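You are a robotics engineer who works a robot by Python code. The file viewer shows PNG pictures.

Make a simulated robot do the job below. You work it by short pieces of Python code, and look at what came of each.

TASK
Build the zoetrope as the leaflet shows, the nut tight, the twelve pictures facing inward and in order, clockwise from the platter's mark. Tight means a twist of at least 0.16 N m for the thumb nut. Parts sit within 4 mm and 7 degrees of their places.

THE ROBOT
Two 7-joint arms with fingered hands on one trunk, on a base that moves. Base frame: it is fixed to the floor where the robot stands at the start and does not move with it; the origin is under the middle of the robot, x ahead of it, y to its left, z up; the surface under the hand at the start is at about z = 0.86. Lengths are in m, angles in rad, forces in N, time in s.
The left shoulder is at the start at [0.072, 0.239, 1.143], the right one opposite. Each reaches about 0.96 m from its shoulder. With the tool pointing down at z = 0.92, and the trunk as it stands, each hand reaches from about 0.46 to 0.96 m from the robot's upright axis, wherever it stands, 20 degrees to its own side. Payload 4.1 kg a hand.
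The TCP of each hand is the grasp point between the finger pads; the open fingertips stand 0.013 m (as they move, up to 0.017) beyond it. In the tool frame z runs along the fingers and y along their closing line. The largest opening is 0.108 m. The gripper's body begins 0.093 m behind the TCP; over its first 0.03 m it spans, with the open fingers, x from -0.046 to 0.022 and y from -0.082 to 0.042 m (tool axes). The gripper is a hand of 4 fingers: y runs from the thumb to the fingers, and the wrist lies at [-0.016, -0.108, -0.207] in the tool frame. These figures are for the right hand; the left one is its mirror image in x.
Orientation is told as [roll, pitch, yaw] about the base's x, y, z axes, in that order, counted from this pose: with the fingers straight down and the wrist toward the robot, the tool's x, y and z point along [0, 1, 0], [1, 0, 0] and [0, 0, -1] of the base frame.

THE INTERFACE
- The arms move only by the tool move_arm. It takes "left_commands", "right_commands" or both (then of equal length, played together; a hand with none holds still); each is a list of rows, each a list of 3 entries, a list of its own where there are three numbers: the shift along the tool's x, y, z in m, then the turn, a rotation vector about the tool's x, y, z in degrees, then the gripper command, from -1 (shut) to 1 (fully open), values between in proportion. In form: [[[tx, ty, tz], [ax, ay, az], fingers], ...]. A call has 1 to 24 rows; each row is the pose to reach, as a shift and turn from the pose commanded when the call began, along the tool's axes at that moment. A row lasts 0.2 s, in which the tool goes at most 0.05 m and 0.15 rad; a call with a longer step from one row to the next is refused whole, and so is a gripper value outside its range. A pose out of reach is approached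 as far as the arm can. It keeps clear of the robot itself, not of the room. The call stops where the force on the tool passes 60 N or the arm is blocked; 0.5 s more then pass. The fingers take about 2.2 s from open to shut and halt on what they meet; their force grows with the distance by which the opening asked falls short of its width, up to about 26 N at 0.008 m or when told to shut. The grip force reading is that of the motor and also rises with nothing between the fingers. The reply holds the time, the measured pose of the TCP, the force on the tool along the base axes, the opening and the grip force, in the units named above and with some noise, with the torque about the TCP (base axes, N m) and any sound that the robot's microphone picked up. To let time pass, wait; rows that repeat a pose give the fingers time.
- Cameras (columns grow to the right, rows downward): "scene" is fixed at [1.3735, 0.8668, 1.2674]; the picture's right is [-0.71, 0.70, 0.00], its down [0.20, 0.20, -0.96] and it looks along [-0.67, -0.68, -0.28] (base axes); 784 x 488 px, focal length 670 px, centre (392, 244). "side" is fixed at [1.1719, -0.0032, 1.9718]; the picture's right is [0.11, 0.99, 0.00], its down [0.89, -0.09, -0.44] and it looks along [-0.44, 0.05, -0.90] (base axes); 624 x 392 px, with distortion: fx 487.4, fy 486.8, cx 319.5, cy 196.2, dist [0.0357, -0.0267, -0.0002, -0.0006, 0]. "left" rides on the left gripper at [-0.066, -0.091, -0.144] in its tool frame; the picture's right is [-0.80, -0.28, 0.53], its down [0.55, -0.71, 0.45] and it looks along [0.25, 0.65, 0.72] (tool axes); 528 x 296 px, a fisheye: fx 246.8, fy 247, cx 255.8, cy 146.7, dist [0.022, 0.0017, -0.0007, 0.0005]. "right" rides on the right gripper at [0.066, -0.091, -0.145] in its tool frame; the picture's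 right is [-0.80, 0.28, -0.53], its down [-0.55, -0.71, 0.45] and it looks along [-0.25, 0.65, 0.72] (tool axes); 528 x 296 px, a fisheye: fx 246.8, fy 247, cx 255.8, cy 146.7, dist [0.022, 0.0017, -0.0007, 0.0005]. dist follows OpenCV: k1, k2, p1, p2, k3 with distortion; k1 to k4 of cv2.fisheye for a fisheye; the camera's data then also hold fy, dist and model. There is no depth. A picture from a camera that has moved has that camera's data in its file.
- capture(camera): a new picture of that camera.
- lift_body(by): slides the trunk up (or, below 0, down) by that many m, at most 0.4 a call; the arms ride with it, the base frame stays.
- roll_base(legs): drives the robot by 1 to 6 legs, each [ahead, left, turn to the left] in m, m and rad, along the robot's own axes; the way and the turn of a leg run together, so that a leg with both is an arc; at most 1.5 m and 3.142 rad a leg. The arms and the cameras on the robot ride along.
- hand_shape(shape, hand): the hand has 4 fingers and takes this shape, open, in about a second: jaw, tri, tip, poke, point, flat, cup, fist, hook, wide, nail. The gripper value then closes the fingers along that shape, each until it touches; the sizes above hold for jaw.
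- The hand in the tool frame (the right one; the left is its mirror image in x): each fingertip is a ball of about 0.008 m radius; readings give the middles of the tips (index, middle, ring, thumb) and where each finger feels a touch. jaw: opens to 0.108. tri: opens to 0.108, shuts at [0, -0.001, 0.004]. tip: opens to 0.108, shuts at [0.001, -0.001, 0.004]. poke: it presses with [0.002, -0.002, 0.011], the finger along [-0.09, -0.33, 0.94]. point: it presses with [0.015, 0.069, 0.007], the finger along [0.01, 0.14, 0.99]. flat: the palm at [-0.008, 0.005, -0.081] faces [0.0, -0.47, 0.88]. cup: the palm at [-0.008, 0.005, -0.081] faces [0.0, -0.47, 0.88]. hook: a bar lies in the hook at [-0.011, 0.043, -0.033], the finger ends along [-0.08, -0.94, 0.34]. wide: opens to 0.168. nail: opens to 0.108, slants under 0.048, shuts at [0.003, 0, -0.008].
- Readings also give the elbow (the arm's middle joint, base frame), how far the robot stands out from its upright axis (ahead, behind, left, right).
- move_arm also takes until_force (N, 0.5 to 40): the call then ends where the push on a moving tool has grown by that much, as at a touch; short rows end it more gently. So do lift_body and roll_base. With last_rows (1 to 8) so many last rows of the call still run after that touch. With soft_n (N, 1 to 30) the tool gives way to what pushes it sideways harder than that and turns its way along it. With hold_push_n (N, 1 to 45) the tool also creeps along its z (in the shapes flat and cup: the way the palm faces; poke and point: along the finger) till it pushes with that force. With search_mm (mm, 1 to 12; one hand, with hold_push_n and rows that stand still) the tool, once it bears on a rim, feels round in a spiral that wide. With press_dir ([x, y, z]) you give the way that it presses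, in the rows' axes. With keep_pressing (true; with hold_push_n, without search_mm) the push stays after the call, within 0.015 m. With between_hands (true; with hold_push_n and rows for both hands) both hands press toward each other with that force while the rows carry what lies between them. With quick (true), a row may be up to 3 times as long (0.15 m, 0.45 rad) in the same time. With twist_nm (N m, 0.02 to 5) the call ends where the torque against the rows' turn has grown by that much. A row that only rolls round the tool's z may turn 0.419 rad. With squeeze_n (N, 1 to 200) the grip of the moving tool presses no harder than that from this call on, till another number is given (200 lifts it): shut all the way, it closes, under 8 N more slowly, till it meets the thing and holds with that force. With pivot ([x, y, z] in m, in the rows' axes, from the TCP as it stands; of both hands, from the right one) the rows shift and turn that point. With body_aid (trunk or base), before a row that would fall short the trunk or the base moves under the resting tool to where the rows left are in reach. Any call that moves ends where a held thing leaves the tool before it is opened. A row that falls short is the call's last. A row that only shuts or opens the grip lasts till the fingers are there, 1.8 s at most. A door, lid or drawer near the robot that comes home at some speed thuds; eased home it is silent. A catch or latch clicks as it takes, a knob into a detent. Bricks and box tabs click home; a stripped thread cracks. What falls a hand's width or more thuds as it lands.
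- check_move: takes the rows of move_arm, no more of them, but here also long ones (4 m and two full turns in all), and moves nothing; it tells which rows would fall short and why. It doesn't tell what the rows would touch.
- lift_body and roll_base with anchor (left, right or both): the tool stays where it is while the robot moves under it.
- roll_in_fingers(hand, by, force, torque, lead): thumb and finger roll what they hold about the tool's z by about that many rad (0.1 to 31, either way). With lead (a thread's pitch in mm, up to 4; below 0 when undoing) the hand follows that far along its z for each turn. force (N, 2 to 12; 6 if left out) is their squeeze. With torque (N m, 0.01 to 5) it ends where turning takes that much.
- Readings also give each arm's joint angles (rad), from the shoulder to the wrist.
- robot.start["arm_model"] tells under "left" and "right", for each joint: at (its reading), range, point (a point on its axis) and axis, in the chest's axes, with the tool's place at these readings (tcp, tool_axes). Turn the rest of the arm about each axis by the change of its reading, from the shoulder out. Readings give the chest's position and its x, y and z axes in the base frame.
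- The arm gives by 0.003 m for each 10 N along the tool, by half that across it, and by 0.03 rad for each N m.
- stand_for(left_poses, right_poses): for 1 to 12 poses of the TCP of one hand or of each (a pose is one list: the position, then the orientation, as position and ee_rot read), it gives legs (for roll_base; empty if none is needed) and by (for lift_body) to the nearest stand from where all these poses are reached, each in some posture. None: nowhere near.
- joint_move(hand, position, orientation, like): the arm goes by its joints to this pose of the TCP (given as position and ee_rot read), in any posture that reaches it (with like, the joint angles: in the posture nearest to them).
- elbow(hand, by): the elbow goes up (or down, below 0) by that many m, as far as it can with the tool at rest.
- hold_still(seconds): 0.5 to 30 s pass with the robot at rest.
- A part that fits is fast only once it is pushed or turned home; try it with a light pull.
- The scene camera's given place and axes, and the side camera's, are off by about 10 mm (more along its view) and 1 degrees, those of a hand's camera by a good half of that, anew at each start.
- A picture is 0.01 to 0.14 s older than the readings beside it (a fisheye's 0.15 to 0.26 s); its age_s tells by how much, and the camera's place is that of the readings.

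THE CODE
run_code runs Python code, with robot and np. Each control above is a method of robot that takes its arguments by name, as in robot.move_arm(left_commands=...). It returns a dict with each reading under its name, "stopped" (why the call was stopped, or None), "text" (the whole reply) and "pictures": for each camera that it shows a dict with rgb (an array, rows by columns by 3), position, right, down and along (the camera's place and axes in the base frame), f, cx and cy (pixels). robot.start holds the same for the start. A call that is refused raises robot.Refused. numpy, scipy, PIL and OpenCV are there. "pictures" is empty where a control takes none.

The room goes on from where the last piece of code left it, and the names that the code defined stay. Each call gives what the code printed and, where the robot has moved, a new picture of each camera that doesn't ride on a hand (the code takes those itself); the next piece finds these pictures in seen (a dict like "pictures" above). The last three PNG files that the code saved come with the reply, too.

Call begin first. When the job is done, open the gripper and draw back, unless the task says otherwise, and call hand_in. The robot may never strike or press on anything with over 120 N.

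Request:
begin()

```text
The code runs in /workdir/runs/start0.
time: 0.0
left_position: [0.4582, 0.4945, 1.148]
left_ee_rot: [0.002, -0.002, 0.009]
left_contact_force: [-0.6, 0.4, 0.0]
left_torque: [0.0, -0.01, 0.05]
left_gripper_width: 0.1075
left_gripper_force: 0.1
left_shape: jaw
left_fingertips: [[-0.0094, 0.0606, 0.0036], [0.0093, 0.0613, 0.0039], [0.0283, 0.0627, 0.0007], [0.0072, -0.0608, 0.0015]]
left_joint angles: [0.112, 1.541, 0.517, 2.182, 1.524, -1.593, 0.627]
left_elbow: [0.1129, 0.6219, 1.1514]
right_position: [0.6573, -0.0046, 1.1357]
right_ee_rot: [-0.003, -0.002, 0.0]
right_contact_force: [0.2, -0.5, -0.8]
right_torque: [-0.01, 0.03, 0.04]
right_gripper_width: 0.1077
right_gripper_force: 0.0
right_shape: jaw
right_fingertips: [[0.0086, 0.0604, 0.0035], [-0.01, 0.0618, 0.0039], [-0.028, 0.062, 0.0004], [-0.0066, -0.061, 0.0022]]
right_joint angles: [1.637, 0.648, -0.949, 1.405, -2.03, 1.641, -2.133]
right_elbow: [0.4553, -0.3228, 1.2364]
trunk travel left (down, up): [-0.65, 0.29]
robot x, y, heading: [0.0009, -0.0021, -0.0]
stands out: [0.739, 0.293, 0.696, 0.398]
chest position: [-0.0189, 0.0021, 1.1456]
chest axes: [[0.9999, 0.0, 0.0164], [0.0, 1.0, -0.0018], [-0.0164, 0.0018, 0.9999]]
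at 0 s; pictures: scene, side
```

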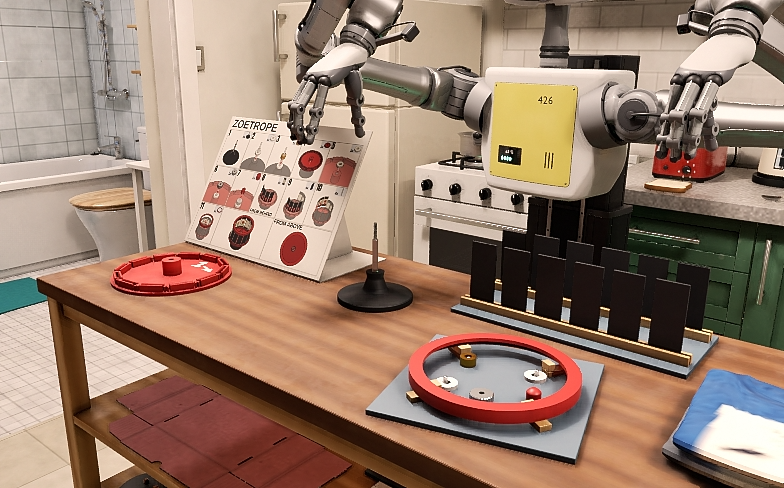

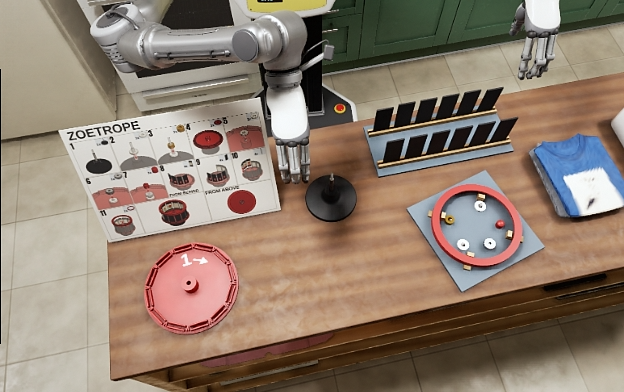

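```python
from PIL import Image
import numpy as np, os, json
print(os.getcwd())
print(robot.start.keys())
print(robot.start['arm_model'])
for k,v in robot.start['pictures'].items():
    print(k,{a:(b if a!='rgb' else b.shape) for a,b in v.items()})
def save(rgb,name,box=None,s=1):
    im=Image.fromarray(rgb)
    if box is not None: im=im.crop(box)
    if s!=1: im=im.resize((int(im.width*s),int(im.height*s)),Image.LANCZOS)
    im.save(name)
sc=robot.start['pictures']['scene']; sd=robot.start['pictures']['side']
save(sd['rgb'],'a.png',(50,90,290,250),5)
save(sc['rgb'],'b.png',(175,105,385,290),5)
r=robot.capture(camera='right')
print(r.keys())
p=r['pictures']['right']
print({a:(b if a!='rgb' else b.shape) for a,b in p.items()})
save(p['rgb'],'c.png',None,2)
```

```text
/workdir/runs/start0
dict_keys(['stopped', 'text', 'time', 'left_position', 'left_ee_rot', 'left_contact_force', 'left_torque', 'left_gripper_width', 'left_gripper_force', 'left_shape', 'left_fingertips', 'left_joint angles', 'left_elbow', 'right_position', 'right_ee_rot', 'right_contact_force', 'right_torque', 'right_gripper_width', 'right_gripper_force', 'right_shape', 'right_fingertips', 'right_joint angles', 'right_elbow', 'trunk travel left (down, up)', 'robot x, y, heading', 'stands out', 'chest position', 'chest axes', 'pictures', 'arm_model'])
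{'left': {'at': [0.11135, 1.54113, 0.51697, 2.18149, 1.52402, -1.59331, 0.6264], 'range': [[-1.15192, 2.96706], [-0.40143, 2.56563], [-2.56563, 2.56563], [0.03491, 2.51327], [-2.86234, 2.86234], [-2.00713, 2.00713], [-3.00197, 3.00197]], 'point': [[0.0887, 0.1636, -0.0037], [0.0911, 0.2371, -0.0035], [0.0952, 0.3519, -0.0065], [0.1306, 0.6192, 0.0043], [0.2154, 0.583, 0.0649], [0.3927, 0.5047, 0.1955], [0.4244, 0.5052, 0.1506]], 'axis': [[-0.0049, -0.9548, -0.2972], [0.9954, -0.033, 0.0898], [-0.0355, -0.999, 0.0265], [0.5692, -0.042, -0.8211], [-0.6526, 0.5844, -0.4823], [-0.473, -0.8114, -0.3433], [-0.5771, -0.0091, 0.8166]], 'slides': [False, False, False, False, False, False, False], 'tcp': [0.4947, 0.4905, -0.0147], 'tool_axes': [[-0.0071, 1.0, 0.0061], [0.9995, 0.0073, -0.0305], [-0.0305, 0.0059, -0.9995]]}, 'right': {'at': [1.63764, 0.64769, -0.94894, 1.40551, -2.03017, 1.63991, -2.13244], 'range': [[-1.15192, 2.96706], [-0.40143, 2.56563], [-2.56563, 2.56563], [0.03491, 2.51327], [-2.86234, 2.86234], [-2.00713, 2.00713], [-3.00197, 3.00197]], 'point': [[0.0887, -0.1677, -0.0043], [0.1108, -0.2345, 0.0174], [0.2188, -0.2698, 0.034], [0.4786, -0.3235, 0.0836], [0.5482, -0.2487, 0.1248], [0.5918, -0.0245, 0.1747], [0.6235, -0.0245, 0.1298]], 'axis': [[0.0048, -0.9559, 0.2937], [0.0511, -0.2931, -0.9547], [0.9406, -0.3072, 0.1447], [-0.2371, -0.2891, 0.9275], [0.3945, 0.8438, 0.3639], [-0.6906, 0.5335, -0.4884], [0.5775, 0.0003, -0.8164]], 'slides': [False, False, False, False, False, False, False], 'tcp': [0.6937, -0.0082, -0.0355], 'tool_axes': [[0.0007, 1.0, 0.0008], [0.9996, -0.0007, -0.0301], [-0.0301, 0.0008, -0.9996]]}}
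scene {'position': array([1.3735, 0.8668, 1.2674]), 'right': array([-0.7132,  0.701 ,  0.    ]), 'down': array([ 0.1956,  0.199 , -0.9603]), 'along': array([-0.6732, -0.6848, -0.279 ]), 'f': 670.4, 'cx': 392.0, 'cy': 244.0, 'age_s': 0.084, 'rgb': (488, 784, 3)}
right {'position': array([0.5653, 0.0623, 1.2798]), 'right': array([ 0.2809, -0.7966,  0.5352]), 'down': array([-0.705 , -0.5497, -0.448 ]), 'along': array([ 0.6511, -0.2515, -0.7162]), 'f': 246.8, 'cx': 255.8, 'cy': 146.7, 'fy': 247.0, 'dist': array([ 0.022 ,  0.0017, -0.0007,  0.0005]), 'model': 'fisheye', 'age_s': 0.191, 'rgb': (296, 528, 3)}
left {'position': array([0.366 , 0.4292, 1.2922]), 'right': array([-0.2772, -0.7987, -0.534 ]), 'down': array([-0.7078,  0.5456, -0.4487]), 'along': array([ 0.6497,  0.2536, -0.7166]), 'f': 246.8, 'cx': 255.8, 'cy': 146.7, 'fy': 247.0, 'dist': array([ 0.022 ,  0.0017, -0.0007,  0.0005]), 'model': 'fisheye', 'age_s': 0.186, 'rgb': (296, 528, 3)}
side {'position': array([ 1.1719, -0.0032,  1.9718]), 'right': array([0.1054, 0.9944, 0.    ]), 'down': array([ 0.8912, -0.0945, -0.4437]), 'along': array([-0.4413,  0.0468, -0.8962]), 'f': 487.4, 'cx': 319.5, 'cy': 196.2, 'fy': 486.8, 'dist': array([ 0.0357, -0.0267, -0.0002, -0.0006,  0.    ]), 'model': 'radial', 'age_s': 0.104, 'rgb': (392, 624, 3)}
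dict_keys(['stopped', 'text', 'taken', 'pictures'])
{'position': array([0.5653, 0.0623, 1.2798]), 'right': array([ 0.2809, -0.7966,  0.5352]), 'down': array([-0.705 , -0.5497, -0.448 ]), 'along': array([ 0.6511, -0.2515, -0.7162]), 'f': 246.8, 'cx': 255.8, 'cy': 146.7, 'fy': 247.0, 'dist': array([ 0.022 ,  0.0017, -0.0007,  0.0005]), 'model': 'fisheye', 'age_s': 0.191, 'rgb': (296, 528, 3)}
at 0 s; pictures: a.png, b.png, c.png
```

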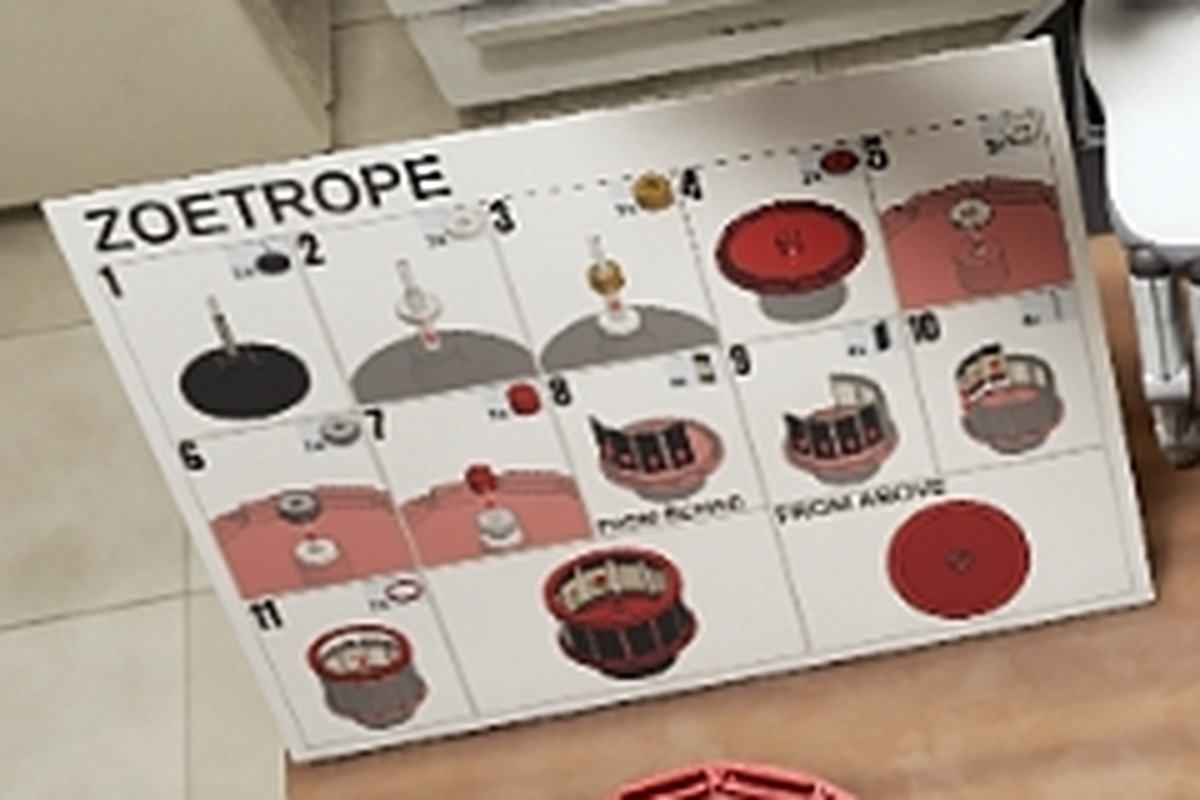

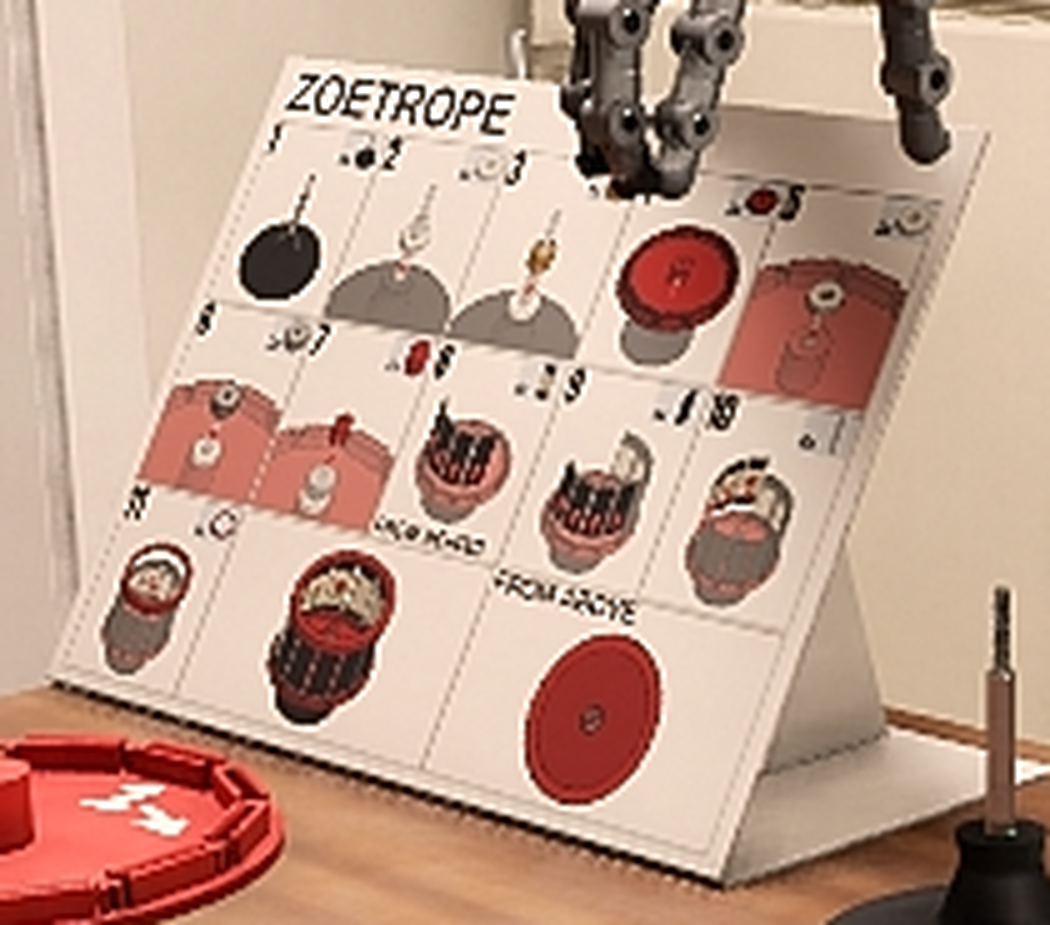

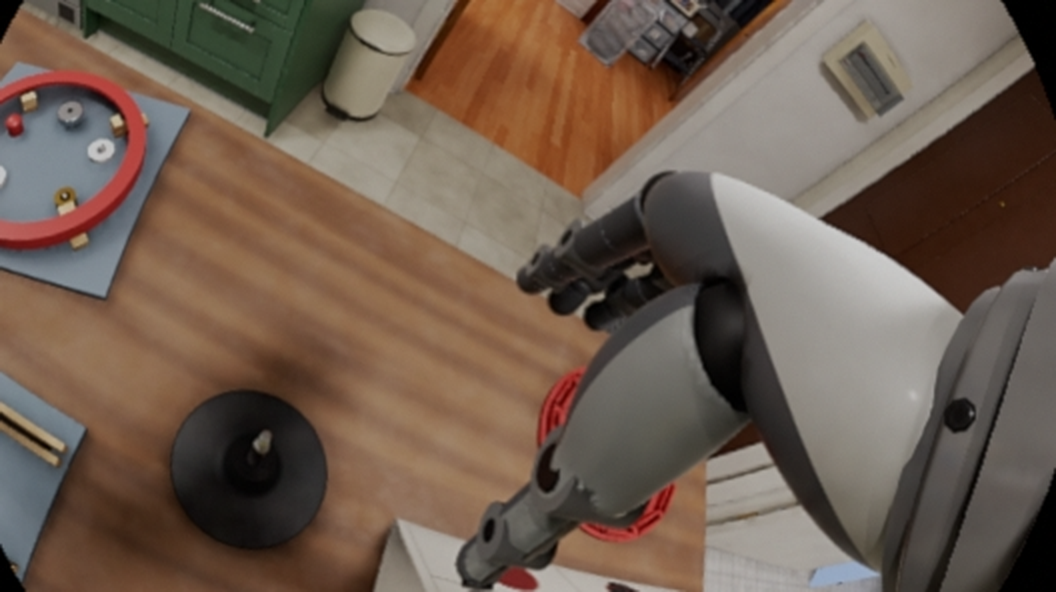

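```python
import time, cv2
from scipy.spatial.transform import Rotation as Rot
lib = r'''
import numpy as np, cv2, time
from PIL import Image, ImageDraw
from scipy.spatial.transform import Rotation as Rot
np.set_printoptions(precision=4,suppress=True,linewidth=160)
R0=np.array([[0,1,0],[1,0,0],[0,0,-1.]]).T
def rpy2R(r): return Rot.from_euler('xyz',r).as_matrix()@R0
def R2rpy(R): return Rot.from_matrix(R@R0.T).as_euler('xyz')
def save(rgb,name,box=None,s=1):
    im=Image.fromarray(rgb)
    if box is not None: im=im.crop(box)
    if s!=1: im=im.resize((int(im.width*s),int(im.height*s)),Image.BICUBIC)
    im.save(name)
def camR(p): return np.array([p['right'],p['down'],p['along']]).T
def proj(p,X):
    X=np.atleast_2d(np.array(X,float)); c=(X-p['position'])@camR(p)
    fy=p.get('fy',p['f']); m=p.get('model')
    if m=='fisheye':
        r=np.hypot(c[:,0],c[:,1]); th=np.arctan2(r,c[:,2]); k=p['dist']
        td=th*(1+k[0]*th**2+k[1]*th**4+k[2]*th**6+k[3]*th**8)
        x=td*c[:,0]/np.maximum(r,1e-9); y=td*c[:,1]/np.maximum(r,1e-9)
    else:
        x=c[:,0]/c[:,2]; y=c[:,1]/c[:,2]
        if m=='radial':
            k1,k2,p1,p2,k3=p['dist']; r2=x*x+y*y; f=1+k1*r2+k2*r2**2+k3*r2**3
            x,y=x*f+2*p1*x*y+p2*(r2+2*x*x), y*f+p1*(r2+2*y*y)+2*p2*x*y
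    return np.stack([p['f']*x+p['cx'],fy*y+p['cy']],1)
def ray(p,uv):
    uv=np.atleast_2d(np.array(uv,float)); fy=p.get('fy',p['f']); m=p.get('model')
    x=(uv[:,0]-p['cx'])/p['f']; y=(uv[:,1]-p['cy'])/fy
    if m=='fisheye':
        td=np.hypot(x,y); th=td.copy(); k=p['dist']
        for i in range(12): th=td/(1+k[0]*th**2+k[1]*th**4+k[2]*th**6+k[3]*th**8)
        s=np.sin(th)/np.maximum(td,1e-9); d=np.stack([x*s,y*s,np.cos(th)],1)
    else:
        if m=='radial':
            k1,k2,p1,p2,k3=p['dist']; x0,y0=x.copy(),y.copy()
            for i in range(12):
                r2=x*x+y*y; f=1+k1*r2+k2*r2**2+k3*r2**3
                x,y=(x0-2*p1*x*y-p2*(r2+2*x*x))/f,(y0-p1*(r2+2*y*y)-2*p2*x*y)/f
        d=np.stack([x,y,np.ones_like(x)],1)
    d=d@camR(p).T
    return d/np.linalg.norm(d,axis=1,keepdims=True)
def onz(p,uv,z):
    d=ray(p,uv); t=(z-p['position'][2])/d[:,2]
    return p['position']+d*t[:,None]
def tri(obs):
    A=np.zeros((3,3)); b=np.zeros(3)
    for p,uv in obs:
        d=ray(p,uv)[0]; M=np.eye(3)-np.outer(d,d); A+=M; b+=M@p['position']
    X=np.linalg.solve(A,b)
    return X,[np.round(proj(p,X)[0]-np.array(uv),1).tolist() for p,uv in obs]
def sample(p,X,shape):
    uv=proj(p,X.reshape(-1,3)).astype(np.float32)
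    front=((X.reshape(-1,3)-p['position'])@np.array(p['along']))>-0.02
    uv[~front]=-10
    return cv2.remap(p['rgb'],uv[:,0].reshape(shape),uv[:,1].reshape(shape),cv2.INTER_CUBIC)
def ortho(p,c,z,half,n=800,grid=0.01,name=None):
    # view from above: picture up = +x, picture left = +y
    t=(np.arange(n)-(n-1)/2)*(2*half/n)
    X=np.stack([c[0]-t[:,None]+0*t[None,:],c[1]-t[None,:]+0*t[:,None],np.full((n,n),z)],-1)
    im=Image.fromarray(sample(p,X,(n,n)))
    if grid:
        d=ImageDraw.Draw(im); s=n/(2*half)
        for x in np.arange(np.ceil((c[0]-half)/grid),np.floor((c[0]+half)/grid)+1)*grid:
            v=(n-1)/2-(x-c[0])*s; d.line([(0,v),(12,v)],fill=(255,255,0)); d.text((14,v-5),'%.3f'%x,fill=(255,255,0))
            for y in np.arange(np.ceil((c[1]-half)/grid),np.floor((c[1]+half)/grid)+1)*grid:
                u=(n-1)/2-(y-c[1])*s; d.line([(u-2,v),(u+2,v)],fill=(0,255,0)); d.line([(u,v-2),(u,v+2)],fill=(0,255,0))
        for y in np.arange(np.ceil((c[1]-half)/grid),np.floor((c[1]+half)/grid)+1)*grid:
            u=(n-1)/2-(y-c[1])*s; d.line([(u,0),(u,12)],fill=(255,255,0)); d.text((u-14,14),'%.3f'%y,fill=(255,255,0))
    if name: im.save(name)
    return im
def zoom(p,name,box,s,step=10,pts=None):
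    im=Image.fromarray(p['rgb']).crop(box); im=im.resize((im.width*s,im.height*s),Image.BICUBIC); d=ImageDraw.Draw(im)
    if step:
      for u in range((box[0]//step+1)*step,box[2],step):
        x=(u-box[0]+.5)*s; d.line([(x,0),(x,8)],fill=(255,255,0)); d.text((x-8,9),str(u),fill=(255,255,0))
      for v in range((box[1]//step+1)*step,box[3],step):
        y=(v-box[1]+.5)*s; d.line([(0,y),(8,y)],fill=(255,255,0)); d.text((10,y-5),str(v),fill=(255,255,0))
    if pts is not None:
        for u,v in proj(p,pts):
            x=(u-box[0]+.5)*s; y=(v-box[1]+.5)*s; d.ellipse([x-1.2,y-1.2,x+1.2,y+1.2],fill=(0,255,0))
    if name: im.save(name)
    return im
def circ(c,r,n=48):
    a=np.linspace(0,2*np.pi,n,endpoint=False)
    return np.array(c)+np.stack([r*np.cos(a),r*np.sin(a),0*a],1)
'''
open('lib1.py','w').write(lib); exec(lib)
pl=robot.start['pictures']['left']
save(pl['rgb'],'a.png',None,2)
zoom(sd,'b.png',(290,70,560,300),4,20)
zoom(sc,'c.png',(320,210,730,480),3,20)
```

```text
at 0 s; pictures: a.png, b.png, c.png
```

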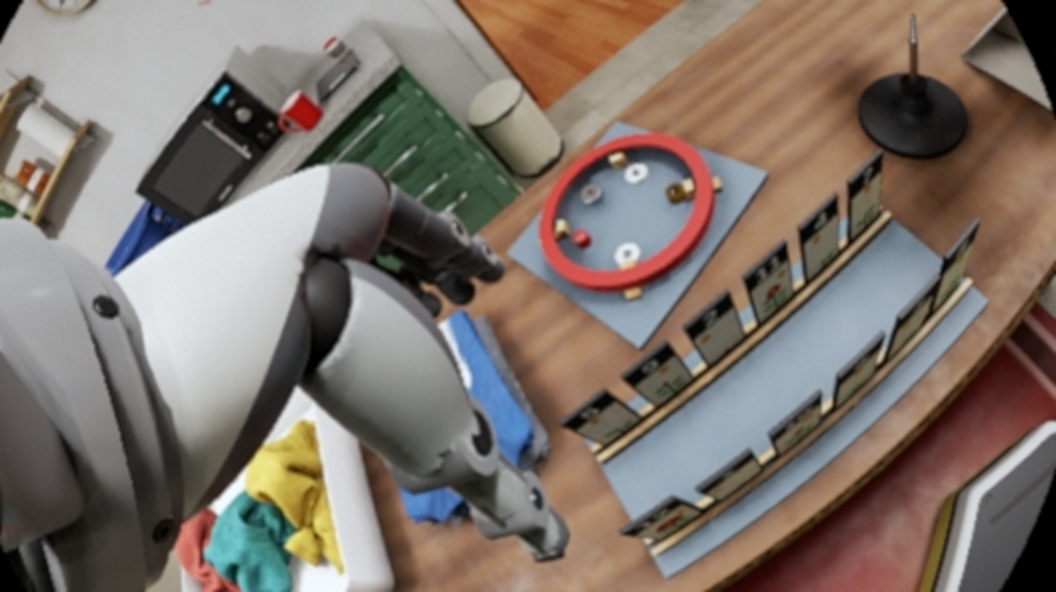

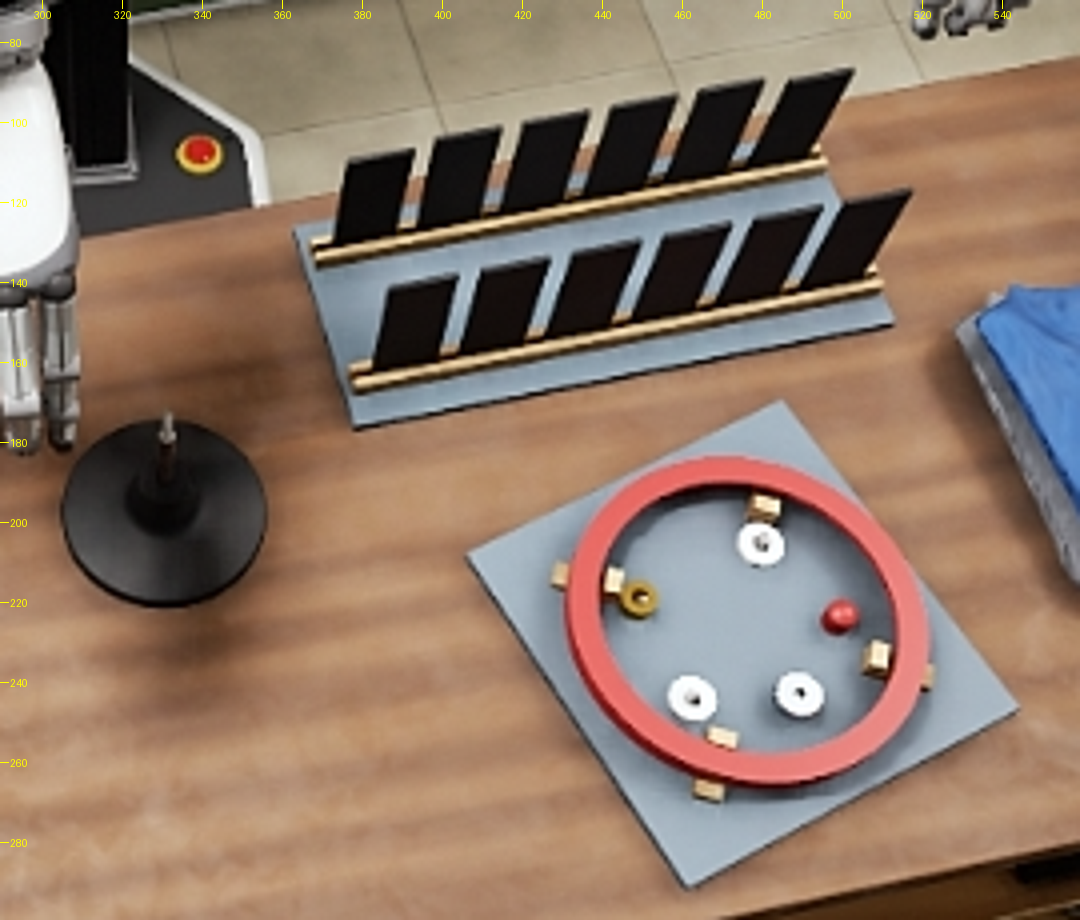

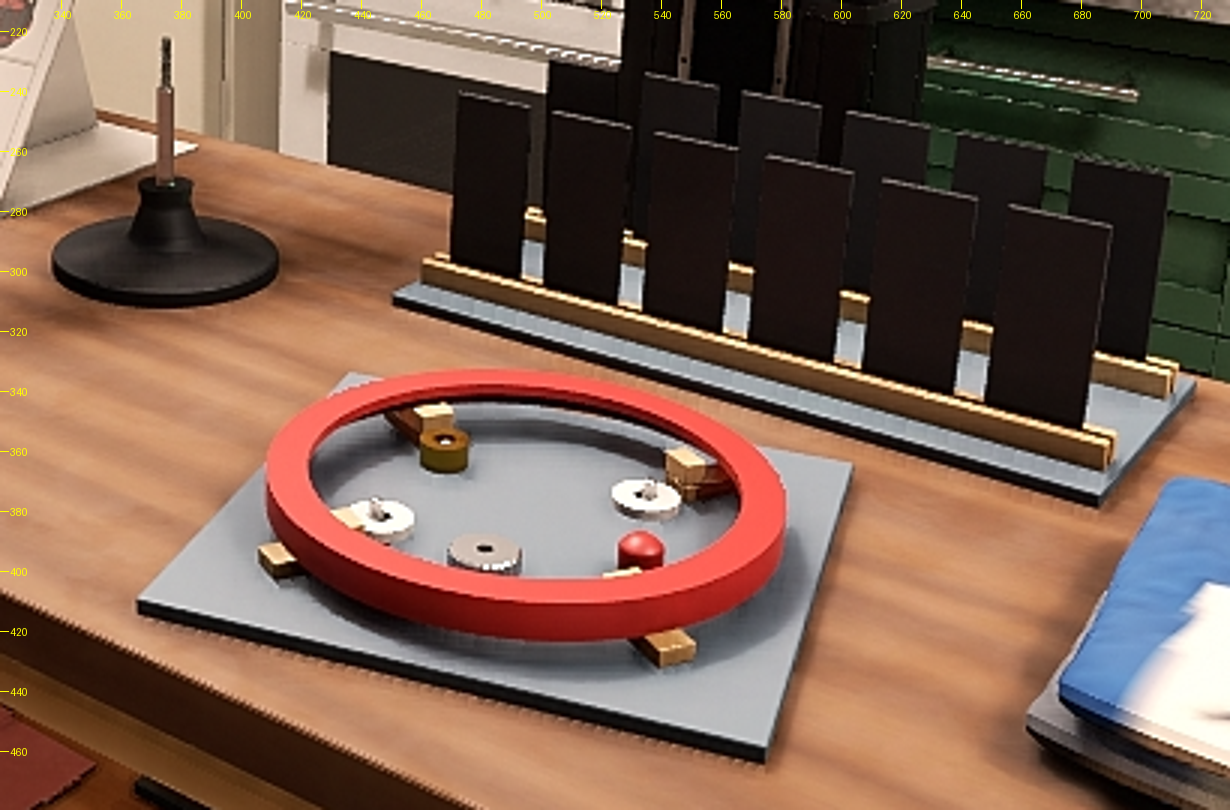

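```python
pr=robot.start['pictures']['right']
def T(name,*o):
    X,res=tri(list(o)); print(name,X,res); return X
T('spindle top',(sc,(374.7,222)),(sd,(331,173)),(pl,(456,7.5)),(pr,(132.5,215.5)))
T('brass',(sc,(467.5,356)),(sd,(449,218.5)),(pl,(338,95)),(pr,(32,97)))
T('washerA',(sc,(534,374)),(sd,(479.5,205)),(pl,(313.5,126.5)))
T('washerB',(sc,(444,381.5)),(sd,(462,243.5)),(pl,(317.5,86)),(pr,(50,75)))
T('nut',(sc,(480.5,392.5)),(sd,(489,242.3)),(pl,(295.5,96)),(pr,(35,55)))
T('cap',(sc,(533,390)),(sd,(499.5,222.5)),(pl,(290.5,119)),(pr,(6.5,61)))
T('tray c1',(sc,(364.5,410)),(sd,(461.3,290.5)),(pl,(309.5,61)),(pr,(94.5,54.5)))
T('tray c2',(sc,(603.5,364)),(sd,(485,169.5)),(pl,(320,172)))
T('tray c3',(sc,(574.5,459)),(sd,(543.5,246.5)),(pl,(253,126)),(pr,(8,31)))
T('rack c1',(sc,(450,307)),(sd,(378,176)),(pl,(447,108)),(pr,(43,214)))
T('rack c2',(sc,(685,374)),(sd,(512.5,150)),(pl,(298,230)))
T('panel f1 top R',(sc,(472,240.5)),(sd,(386.3,140.5)),(pl,(441,75)))
T('panel f1 top L',(sc,(495.5,244.5)),(sd,(403.5,138)),(pl,(424,91)))
T('panel f6 top R',(sc,(655.5,278)),(sd,(500.3,119.3)),(pl,(301.5,195)))
T('panel f6 top L',(sc,(689.5,285)),(sd,(517.3,116.7)),(pl,(281,210.5)))
T('platter hub top',(sc,(172,258)),(sd,(189.5,284)))
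ortho(sd,(0.68,0.05),0.86,0.6,1200,0.1,'a.png')
zoom(sd,'b.png',(135,235,250,340),8,10)
zoom(sc,'c.png',(100,235,240,305),8,10)
```

```text
spindle top [0.6367 0.076  0.9929] [[-0.1, -0.8], [-1.8, 1.4], [3.1, 0.5], [-4.9, -6.0]]
brass [0.7278 0.3563 0.8761] [[1.5, -1.0], [-2.5, 0.7], [0.1, 1.8], [0.2, -3.0]]
washerA [0.7001 0.4421 0.8727] [[1.3, -2.2], [-1.7, 1.3], [-1.4, 1.0]]
washerB [0.7933 0.3754 0.8689] [[3.5, -0.4], [-2.3, 1.0], [1.3, 1.3], [0.6, -3.7]]
nut [0.7996 0.4354 0.8792] [[2.2, -0.3], [-2.7, 0.7], [0.1, 1.3], [0.3, -2.8]]
cap [0.7494 0.4745 0.877 ] [[2.0, 0.9], [-3.0, -0.0], [-0.0, 1.3], [0.6, -3.3]]
tray c1 [0.9034 0.3484 0.8619] [[3.5, 0.0], [-2.7, 0.8], [-0.3, 0.6], [0.4, -1.9]]
tray c2 [0.6002 0.4821 0.8672] [[-0.5, -2.9], [-2.3, 1.5], [-2.8, 2.3]]
tray c3 [0.8154 0.5704 0.8619] [[1.9, -0.6], [-2.5, -0.2], [-0.1, 2.1], [1.9, -2.6]]
rack c1 [0.5764 0.1987 0.8568] [[2.6, 0.8], [-5.6, -0.9], [-7.0, -2.1], [-3.0, 2.1]]
rack c2 [0.5332 0.5718 0.8531] [[4.9, 2.6], [-4.7, -1.3], [-4.0, -2.6]]
panel f1 top R [0.556  0.2219 0.9777] [[1.8, -2.7], [-0.7, 2.1], [0.3, 1.3]]
panel f1 top L [0.5519 0.2645 0.9779] [[1.4, -2.1], [-0.7, 1.5], [-0.0, 1.1]]
panel f6 top R [0.5234 0.5074 0.9761] [[0.5, -2.7], [-1.9, 1.9], [-2.3, 2.3]]
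panel f6 top L [0.5195 0.5493 0.9751] [[-1.0, -2.3], [-2.8, 1.9], [-4.4, 3.0]]
platter hub top [ 0.8328 -0.2618  0.8969] [[0.8, -0.2], [-0.2, 0.6]]
at 0 s; pictures: a.png, b.png, c.png
```

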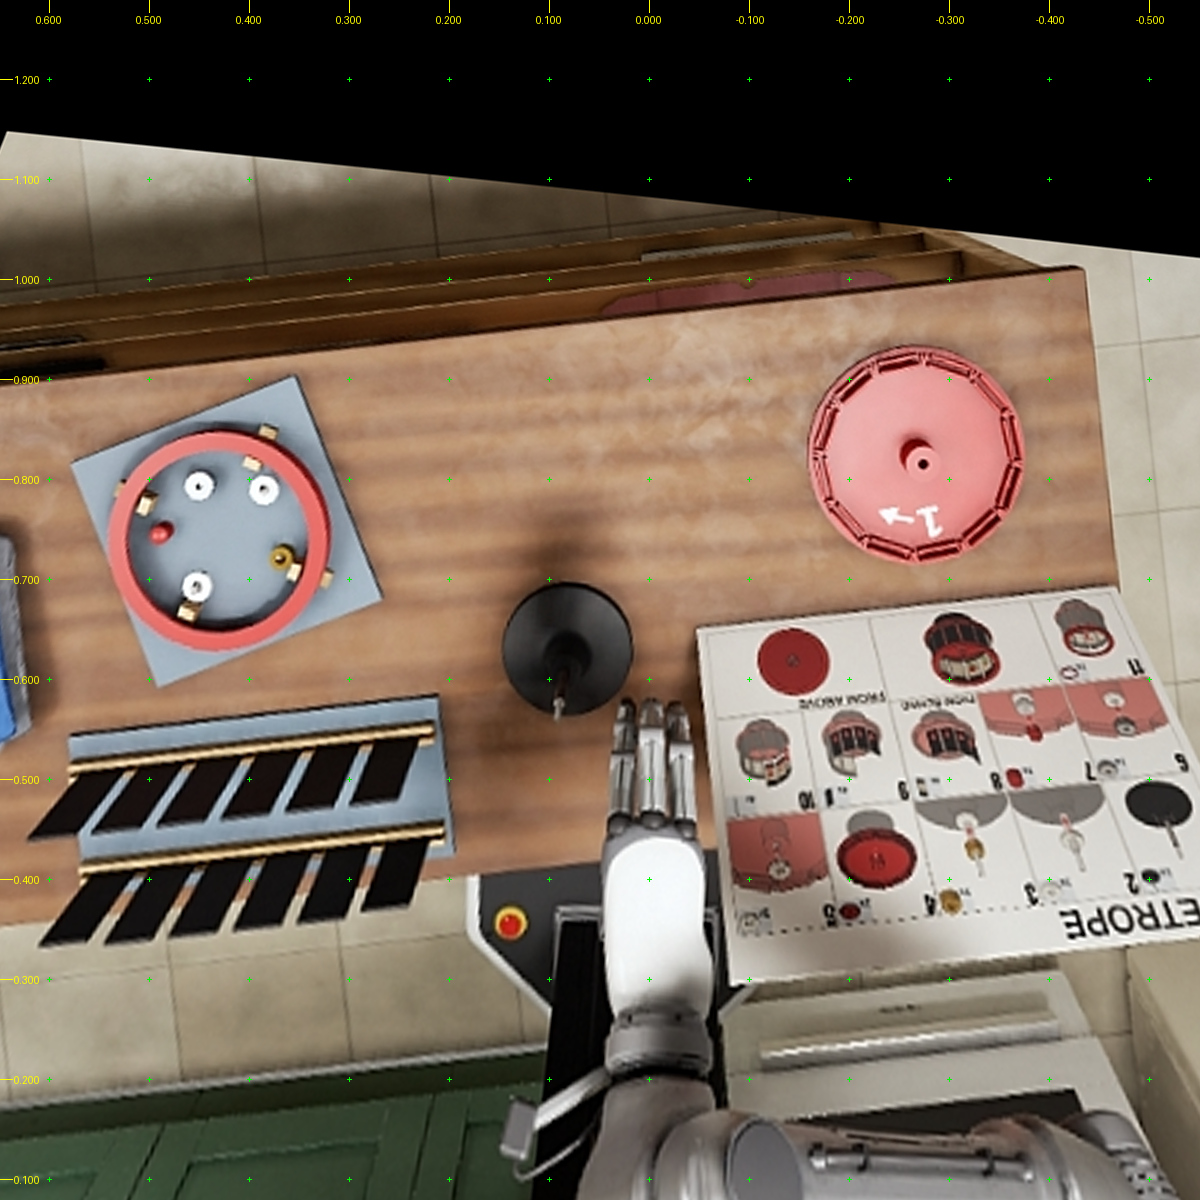

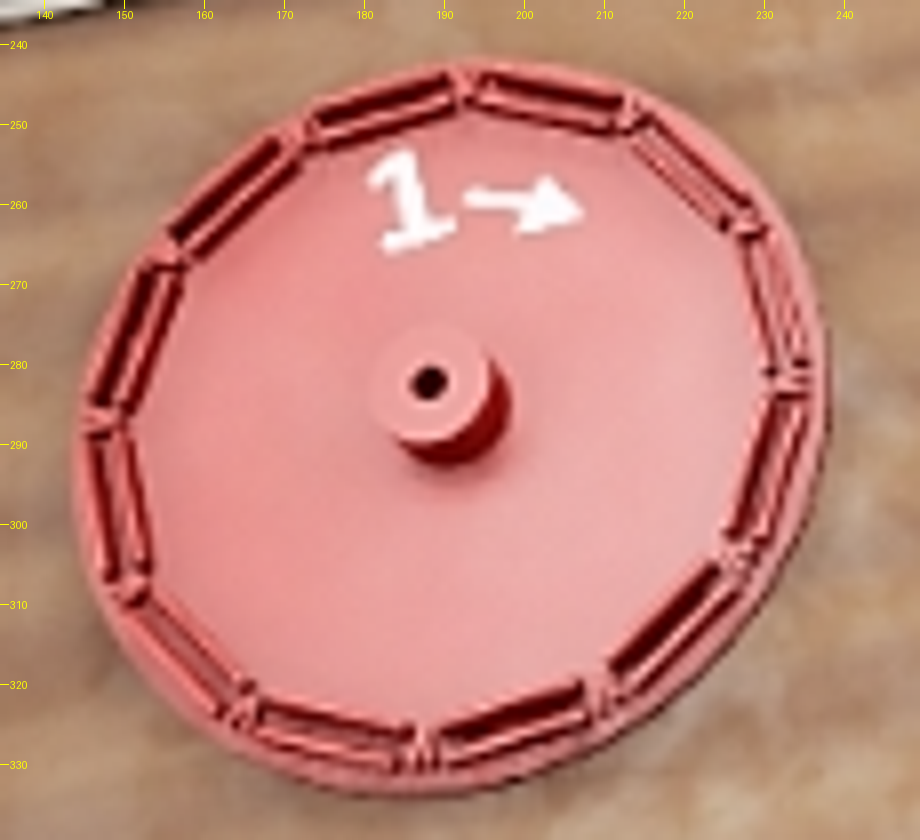

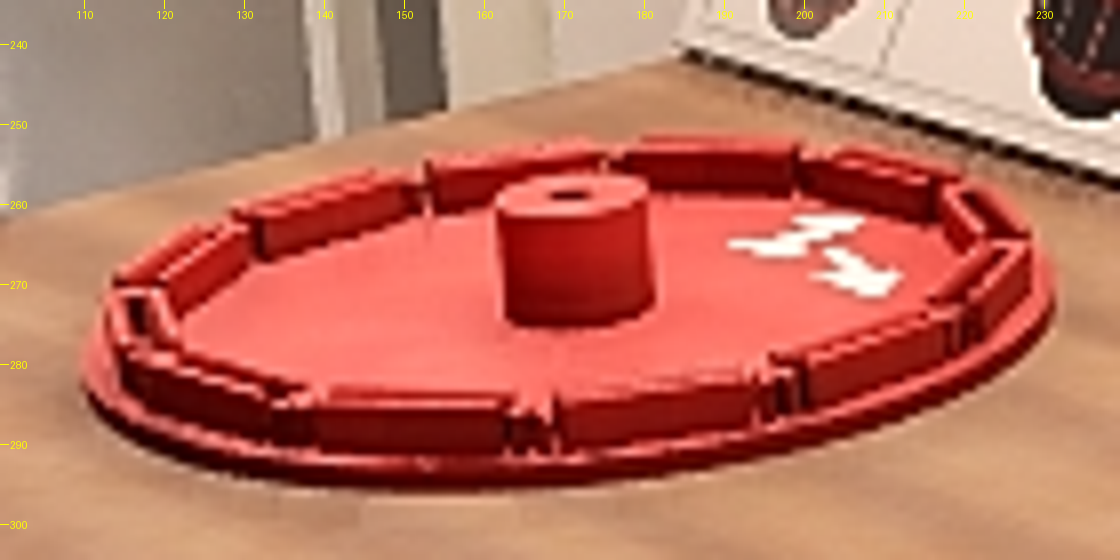

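```python
lib2 = r'''
import pickle
S=dict(robot.start) if 'S' not in globals() else S
G={'left':1.0,'right':1.0} if 'G' not in globals() else G
PICS=[] if 'PICS' not in globals() else PICS
LOG=[] if 'LOG' not in globals() else LOG
def upd(r):
    global S
    for k,v in r.items():
        if k!='pictures': S[k]=v
    LOG.append({k:v for k,v in r.items() if k!='pictures'})
    return r
def pose(h): return np.array(S[h+'_position'],float), rpy2R(S[h+'_ee_rot'])
def w2g(w): return float(np.clip(2*w/0.108-1,-1,1))
def st(h,tag=''):
    print(tag,h,'t',S['time'],'p',S[h+'_position'],'rot',S[h+'_ee_rot'],'F',S[h+'_contact_force'],'T',S[h+'_torque'],'w',S[h+'_gripper_width'],'gf',S[h+'_gripper_force'],'stop:',S.get('stopped'))
def mkrows(h,way,g=None,v=0.03,w=0.12,start=None):
    p0,Rr=pose(h) if start is None else start
    g=G[h] if g is None else g
    rows=[]; pa,Ra=p0,Rr
    for pb,Rb in way:
        pb=np.array(pb,float); Rb=Ra if Rb is None else Rb
        rv=Rot.from_matrix(Ra.T@Rb).as_rotvec()
        n=int(max(1,np.ceil(np.linalg.norm(pb-pa)/v-1e-6),np.ceil(np.linalg.norm(rv)/w-1e-6)))
        for i in range(1,n+1):
            s=i/n; p=pa+(pb-pa)*s; R=Ra@Rot.from_rotvec(rv*s).as_matrix()
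            rows.append((p,R))
        pa,Ra=pb,Rb
    return rows
def rel(rows,p0,Rr,g):
    return [[(Rr.T@(p-p0)).tolist(),np.degrees(Rot.from_matrix(Rr.T@R).as_rotvec()).tolist(),float(g)] for p,R in rows]
def go(h,p,R=None,g=None,v=0.03,w=0.11,via=(),tail=0,verbose=True,**kw):
    if g is not None: G[h]=g
    way=list(via)+[(p,R)]
    rows=mkrows(h,way,v=v,w=w)
    rows+= [rows[-1]]*tail
    while rows:
        n=len(rows) if len(rows)<=24 else min(20,int(np.ceil(len(rows)/2)))
        ch,rows=rows[:n],rows[n:]
        p0,Rr=pose(h)
        r=upd(robot.move_arm(**{h+'_commands':rel(ch,p0,Rr,G[h])},**kw))
        p1,R1=pose(h)
        err=np.linalg.norm(p1-ch[-1][0]); ea=Rot.from_matrix(R1.T@ch[-1][1]).magnitude()
        if r['stopped'] or err>0.008 or ea>0.05:
            if verbose: print('  !! stop:',r['stopped'],'err %.4f %.3f'%(err,ea))
            if rows or not kw: 
                st(h,'halt'); 
                if not kw: raise RuntimeError('move fell short: '+r['text'][:400])
            break
    if verbose: st(h)
    return r
def chk(h,p,R=None,via=()):
    p0,Rr=pose(h); rows=mkrows(h,list(via)+[(p,R)],v=0.08,w=0.3)[-24:]
    r=robot.check_move(**{h+'_commands':rel(rows,p0,Rr,G[h])})
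    return r['text']
def still(t=0.5): return upd(robot.hold_still(seconds=t))
def cap(c,tag=''):
    p=dict(robot.capture(camera=c)['pictures'][c]); p['cam']=c; p['tag']=tag; p['t']=S['time']
    p['S']={k:v for k,v in S.items() if k not in('pictures','arm_model','text')}
    p['id']=len(PICS); PICS.append(p)
    return p
'''
open('lib2.py','w').write(lib2); exec(lib2)
T('leaflet top1',(sc,(232,117)),(sd,(58,130)))
T('leaflet top2',(sc,(373,131)),(sd,(260,98)))
T('leaflet bot2',(sc,(319.5,281)),(sd,(281,210)))
for i in range(5):
    r=still(0.5); st('left'); st('right')
print(r['text'])
print(chk('left',[0.62,0.42,1.08],rpy2R([0,0,0])))
```

```text
leaflet top1 [ 0.5499 -0.4812  1.1218] [[2.1, -0.9], [-0.9, 2.2]]
leaflet top2 [ 0.5066 -0.0628  1.1209] [[1.2, -0.7], [-0.5, 1.1]]
leaflet bot2 [ 0.6571 -0.0465  0.8634] [[1.5, -0.7], [-0.4, 1.0]]
 left t 0.5 p [0.4558, 0.4955, 1.1468] rot [0.002, -0.004, 0.011] F [-0.4, 0.0, 0.4] T [0.0, -0.05, 0.01] w 0.1075 gf 0.1 stop: None
 right t 0.5 p [0.6573, -0.0058, 1.1347] rot [-0.005, -0.004, -0.002] F [0.6, -0.2, -0.3] T [0.0, 0.03, 0.02] w 0.1077 gf 0.1 stop: None
 left t 1.0 p [0.4558, 0.4955, 1.1469] rot [0.002, -0.004, 0.011] F [0.6, 0.8, -0.4] T [-0.01, -0.01, 0.03] w 0.1075 gf 0.0 stop: None
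 right t 1.0 p [0.6576, -0.006, 1.1349] rot [-0.005, -0.004, -0.002] F [1.0, -1.2, -0.3] T [0.02, -0.01, 0.03] w 0.1077 gf 0.0 stop: None
 left t 1.5 p [0.4558, 0.4955, 1.1468] rot [0.002, -0.004, 0.011] F [0.6, 0.6, -0.9] T [0.05, 0.01, 0.0] w 0.1075 gf 0.0 stop: None
 right t 1.5 p [0.6576, -0.006, 1.135] rot [-0.005, -0.004, -0.002] F [-0.7, 0.0, -0.4] T [-0.04, 0.0, -0.02] w 0.1077 gf 0.1 stop: None
 left t 2.0 p [0.4558, 0.4955, 1.1468] rot [0.002, -0.004, 0.011] F [0.3, -0.7, -0.5] T [0.01, 0.01, -0.01] w 0.1075 gf 0.1 stop: None
 right t 2.0 p [0.6576, -0.006, 1.135] rot [-0.005, -0.004, -0.002] F [0.4, -0.4, -0.7] T [-0.03, 0.02, -0.01] w 0.1077 gf 0.1 stop: None
 left t 2.5 p [0.4558, 0.4955, 1.1468] rot [0.002, -0.004, 0.011] F [0.2, 0.0, -0.1] T [0.03, -0.02, 0.0] w 0.1075 gf 0.0 stop: None
 right t 2.5 p [0.6576, -0.006, 1.135] rot [-0.005, -0.004, -0.002] F [0.6, 0.6, 1.1] T [-0.01, 0.03, 0.03] w 0.1077 gf 0.0 stop: None
time: 2.5
left_position: [0.4558, 0.4955, 1.1468]
left_ee_rot: [0.002, -0.004, 0.011]
left_contact_force: [0.2, 0.0, -0.1]
left_mean force: [-0.08, -0.15, 0.13]
left_torque: [0.03, -0.02, 0.0]
left_gripper_width: 0.1075
left_gripper_force: 0.0
left_shape: jaw
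left_fingertips: [[-0.0094, 0.0606, 0.0036], [0.0093, 0.0613, 0.0039], [0.0283, 0.0627, 0.0007], [0.0072, -0.0608, 0.0015]]
left_joint angles: [0.105, 1.539, 0.524, 2.182, 1.52, -1.592, 0.627]
left_elbow: [0.1144, 0.6219, 1.1494]
right_position: [0.6576, -0.006, 1.135]
right_ee_rot: [-0.005, -0.004, -0.002]
right_contact_force: [0.6, 0.6, 1.1]
right_mean force: [0.07, 0.01, 0.04]
right_torque: [-0.01, 0.03, 0.03]
right_gripper_width: 0.1077
right_gripper_force: 0.0
right_shape: jaw
right_fingertips: [[0.0086, 0.0604, 0.0035], [-0.01, 0.0618, 0.0039], [-0.028, 0.062, 0.0004], [-0.0066, -0.061, 0.0022]]
right_joint angles: [1.637, 0.651, -0.949, 1.41, -2.032, 1.639, -2.131]
right_elbow: [0.4585, -0.3243, 1.2405]
trunk travel left (down, up): [-0.65, 0.29]
robot x, y, heading: [0.0009, -0.0021, -0.0]
stands out: [0.738, 0.293, 0.696, 0.399]
chest position: [-0.0189, 0.0021, 1.1456]
chest axes: [[0.9999, 0.0, 0.0164], [0.0, 1.0, -0.0018], [-0.0164, 0.0018, 0.9999]]
every row is in reach
left fingertips at the last pose, as now bent (base frame): [[0.684, 0.409, 1.075], [0.684, 0.428, 1.075], [0.685, 0.446, 1.079], [0.562, 0.426, 1.078]]
at 3 s; pictures: scene, side
```

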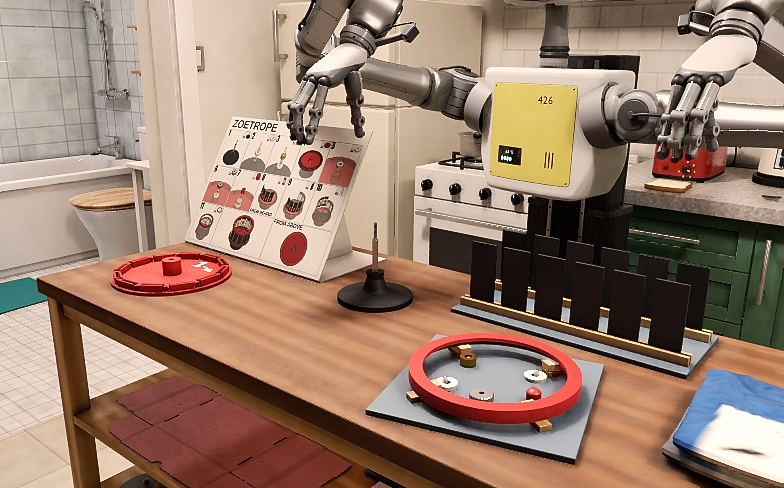

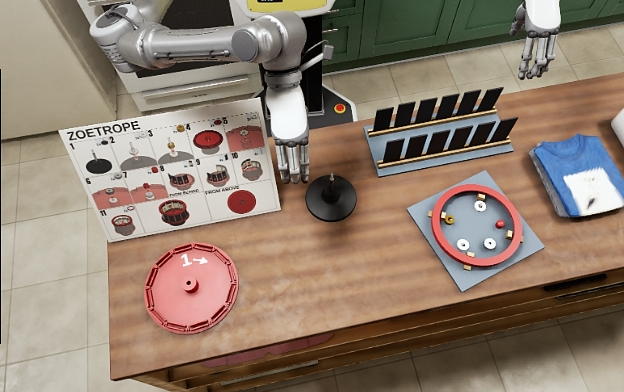

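```python
lib3=r'''
AM=robot.start['arm_model']
def fk(h,q,chest=None):
    m=AM[h]; R=np.eye(3); t=np.zeros(3); pts=[]; axs=[]
    for i in range(7):
        p=np.array(m['point'][i]); a=np.array(m['axis'][i]); a=a/np.linalg.norm(a)
        pts.append(R@p+t); axs.append(R@a)
        Ri=Rot.from_rotvec(a*(q[i]-m['at'][i])).as_matrix()
        t=R@(p-Ri@p)+t; R=R@Ri
    tcp=R@np.array(m['tcp'])+t; Rt=R@np.array(m['tool_axes']).T
    c,Rc=(np.array(S['chest position']),np.array(S['chest axes']).T) if chest is None else chest
    return np.array(pts)@Rc.T+c, np.array(axs)@Rc.T, Rc@tcp+c, Rc@Rt
'''
open('lib3.py','w').write(lib3); exec(lib3)
for h in('left','right'):
    pts,axs,tcp,Rt=fk(h,S[h+'_joint angles']); print(pts,tcp,R2rpy(Rt),S[h+'_position'])
r=upd(robot.lift_body(by=0.12)); st('left'); st('right'); print(S['chest position'],S['chest axes'],S['robot x, y, heading'])
p=cap('left'); 
go('left',[0.62,0.45,1.12],rpy2R([0,0,0]))
still(0.5); p1=cap('left'); print(S['left_elbow'],S['left_joint angles'])
go('left',[0.76,0.48,1.02],rpy2R([0,0,0]))
still(0.5); p2=cap('left'); print(S['left_elbow'],S['left_joint angles'])
save(p1['rgb'],'a.png',None,2); save(p2['rgb'],'b.png',None,2)
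```

```text
[[0.0699 0.1657 1.1431]
 [0.0721 0.2392 1.1432]
 [0.076  0.354  1.1397]
 [0.1108 0.6214 1.15  ]
 [0.1946 0.5856 1.2122]
 [0.3695 0.508  1.3464]
 [0.4022 0.5085 1.3022]] [0.4759 0.4937 1.1384] [0.0037 0.0098 0.0107] [0.4558, 0.4955, 1.1468]
[[ 0.0699 -0.1656  1.1431]
 [ 0.0916 -0.2324  1.1652]
 [ 0.1992 -0.268   1.1837]
 [ 0.458  -0.3225  1.2377]
 [ 0.5267 -0.2475  1.28  ]
 [ 0.5693 -0.0231  1.3299]
 [ 0.6019 -0.0233  1.2857]] [ 0.6754 -0.0073  1.1218] [-0.0012  0.01   -0.0013] [0.6576, -0.006, 1.135]
 left t 4.6 p [0.4572, 0.4959, 1.2673] rot [0.003, -0.006, 0.01] F [0.7, 0.4, 0.2] T [0.0, -0.01, -0.03] w 0.1075 gf 0.1 stop: None
 right t 4.6 p [0.656, -0.0059, 1.2536] rot [-0.005, -0.004, -0.002] F [-0.1, -0.1, -0.2] T [-0.01, -0.01, -0.01] w 0.1077 gf 0.1 stop: None
[-0.0206, 0.0017, 1.267] [[0.9999, 0.0, 0.0163], [0.0, 1.0, -0.0018], [-0.0163, 0.0018, 0.9999]] [0.0009, -0.0021, -0.0]
 left t 7.3 p [0.6226, 0.4474, 1.1187] rot [0.003, 0.007, -0.001] F [0.0, -0.2, -1.0] T [-0.03, 0.02, 0.0] w 0.1076 gf 0.1 stop: None
[0.237, 0.5821, 1.2016] [0.611, 1.269, -0.358, 1.946, 1.08, -1.365, 0.653]
 left t 9.5 p [0.7592, 0.4803, 1.0204] rot [-0.003, 0.003, -0.005] F [-0.2, 0.3, 1.2] T [0.03, 0.01, 0.04] w 0.1076 gf 0.2 stop: None
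[0.3292, 0.5082, 1.1557] [0.822, 0.97, -0.55, 1.318, 0.974, -1.147, 0.339]
at 10 s; pictures: scene, side, a.png, b.png
```

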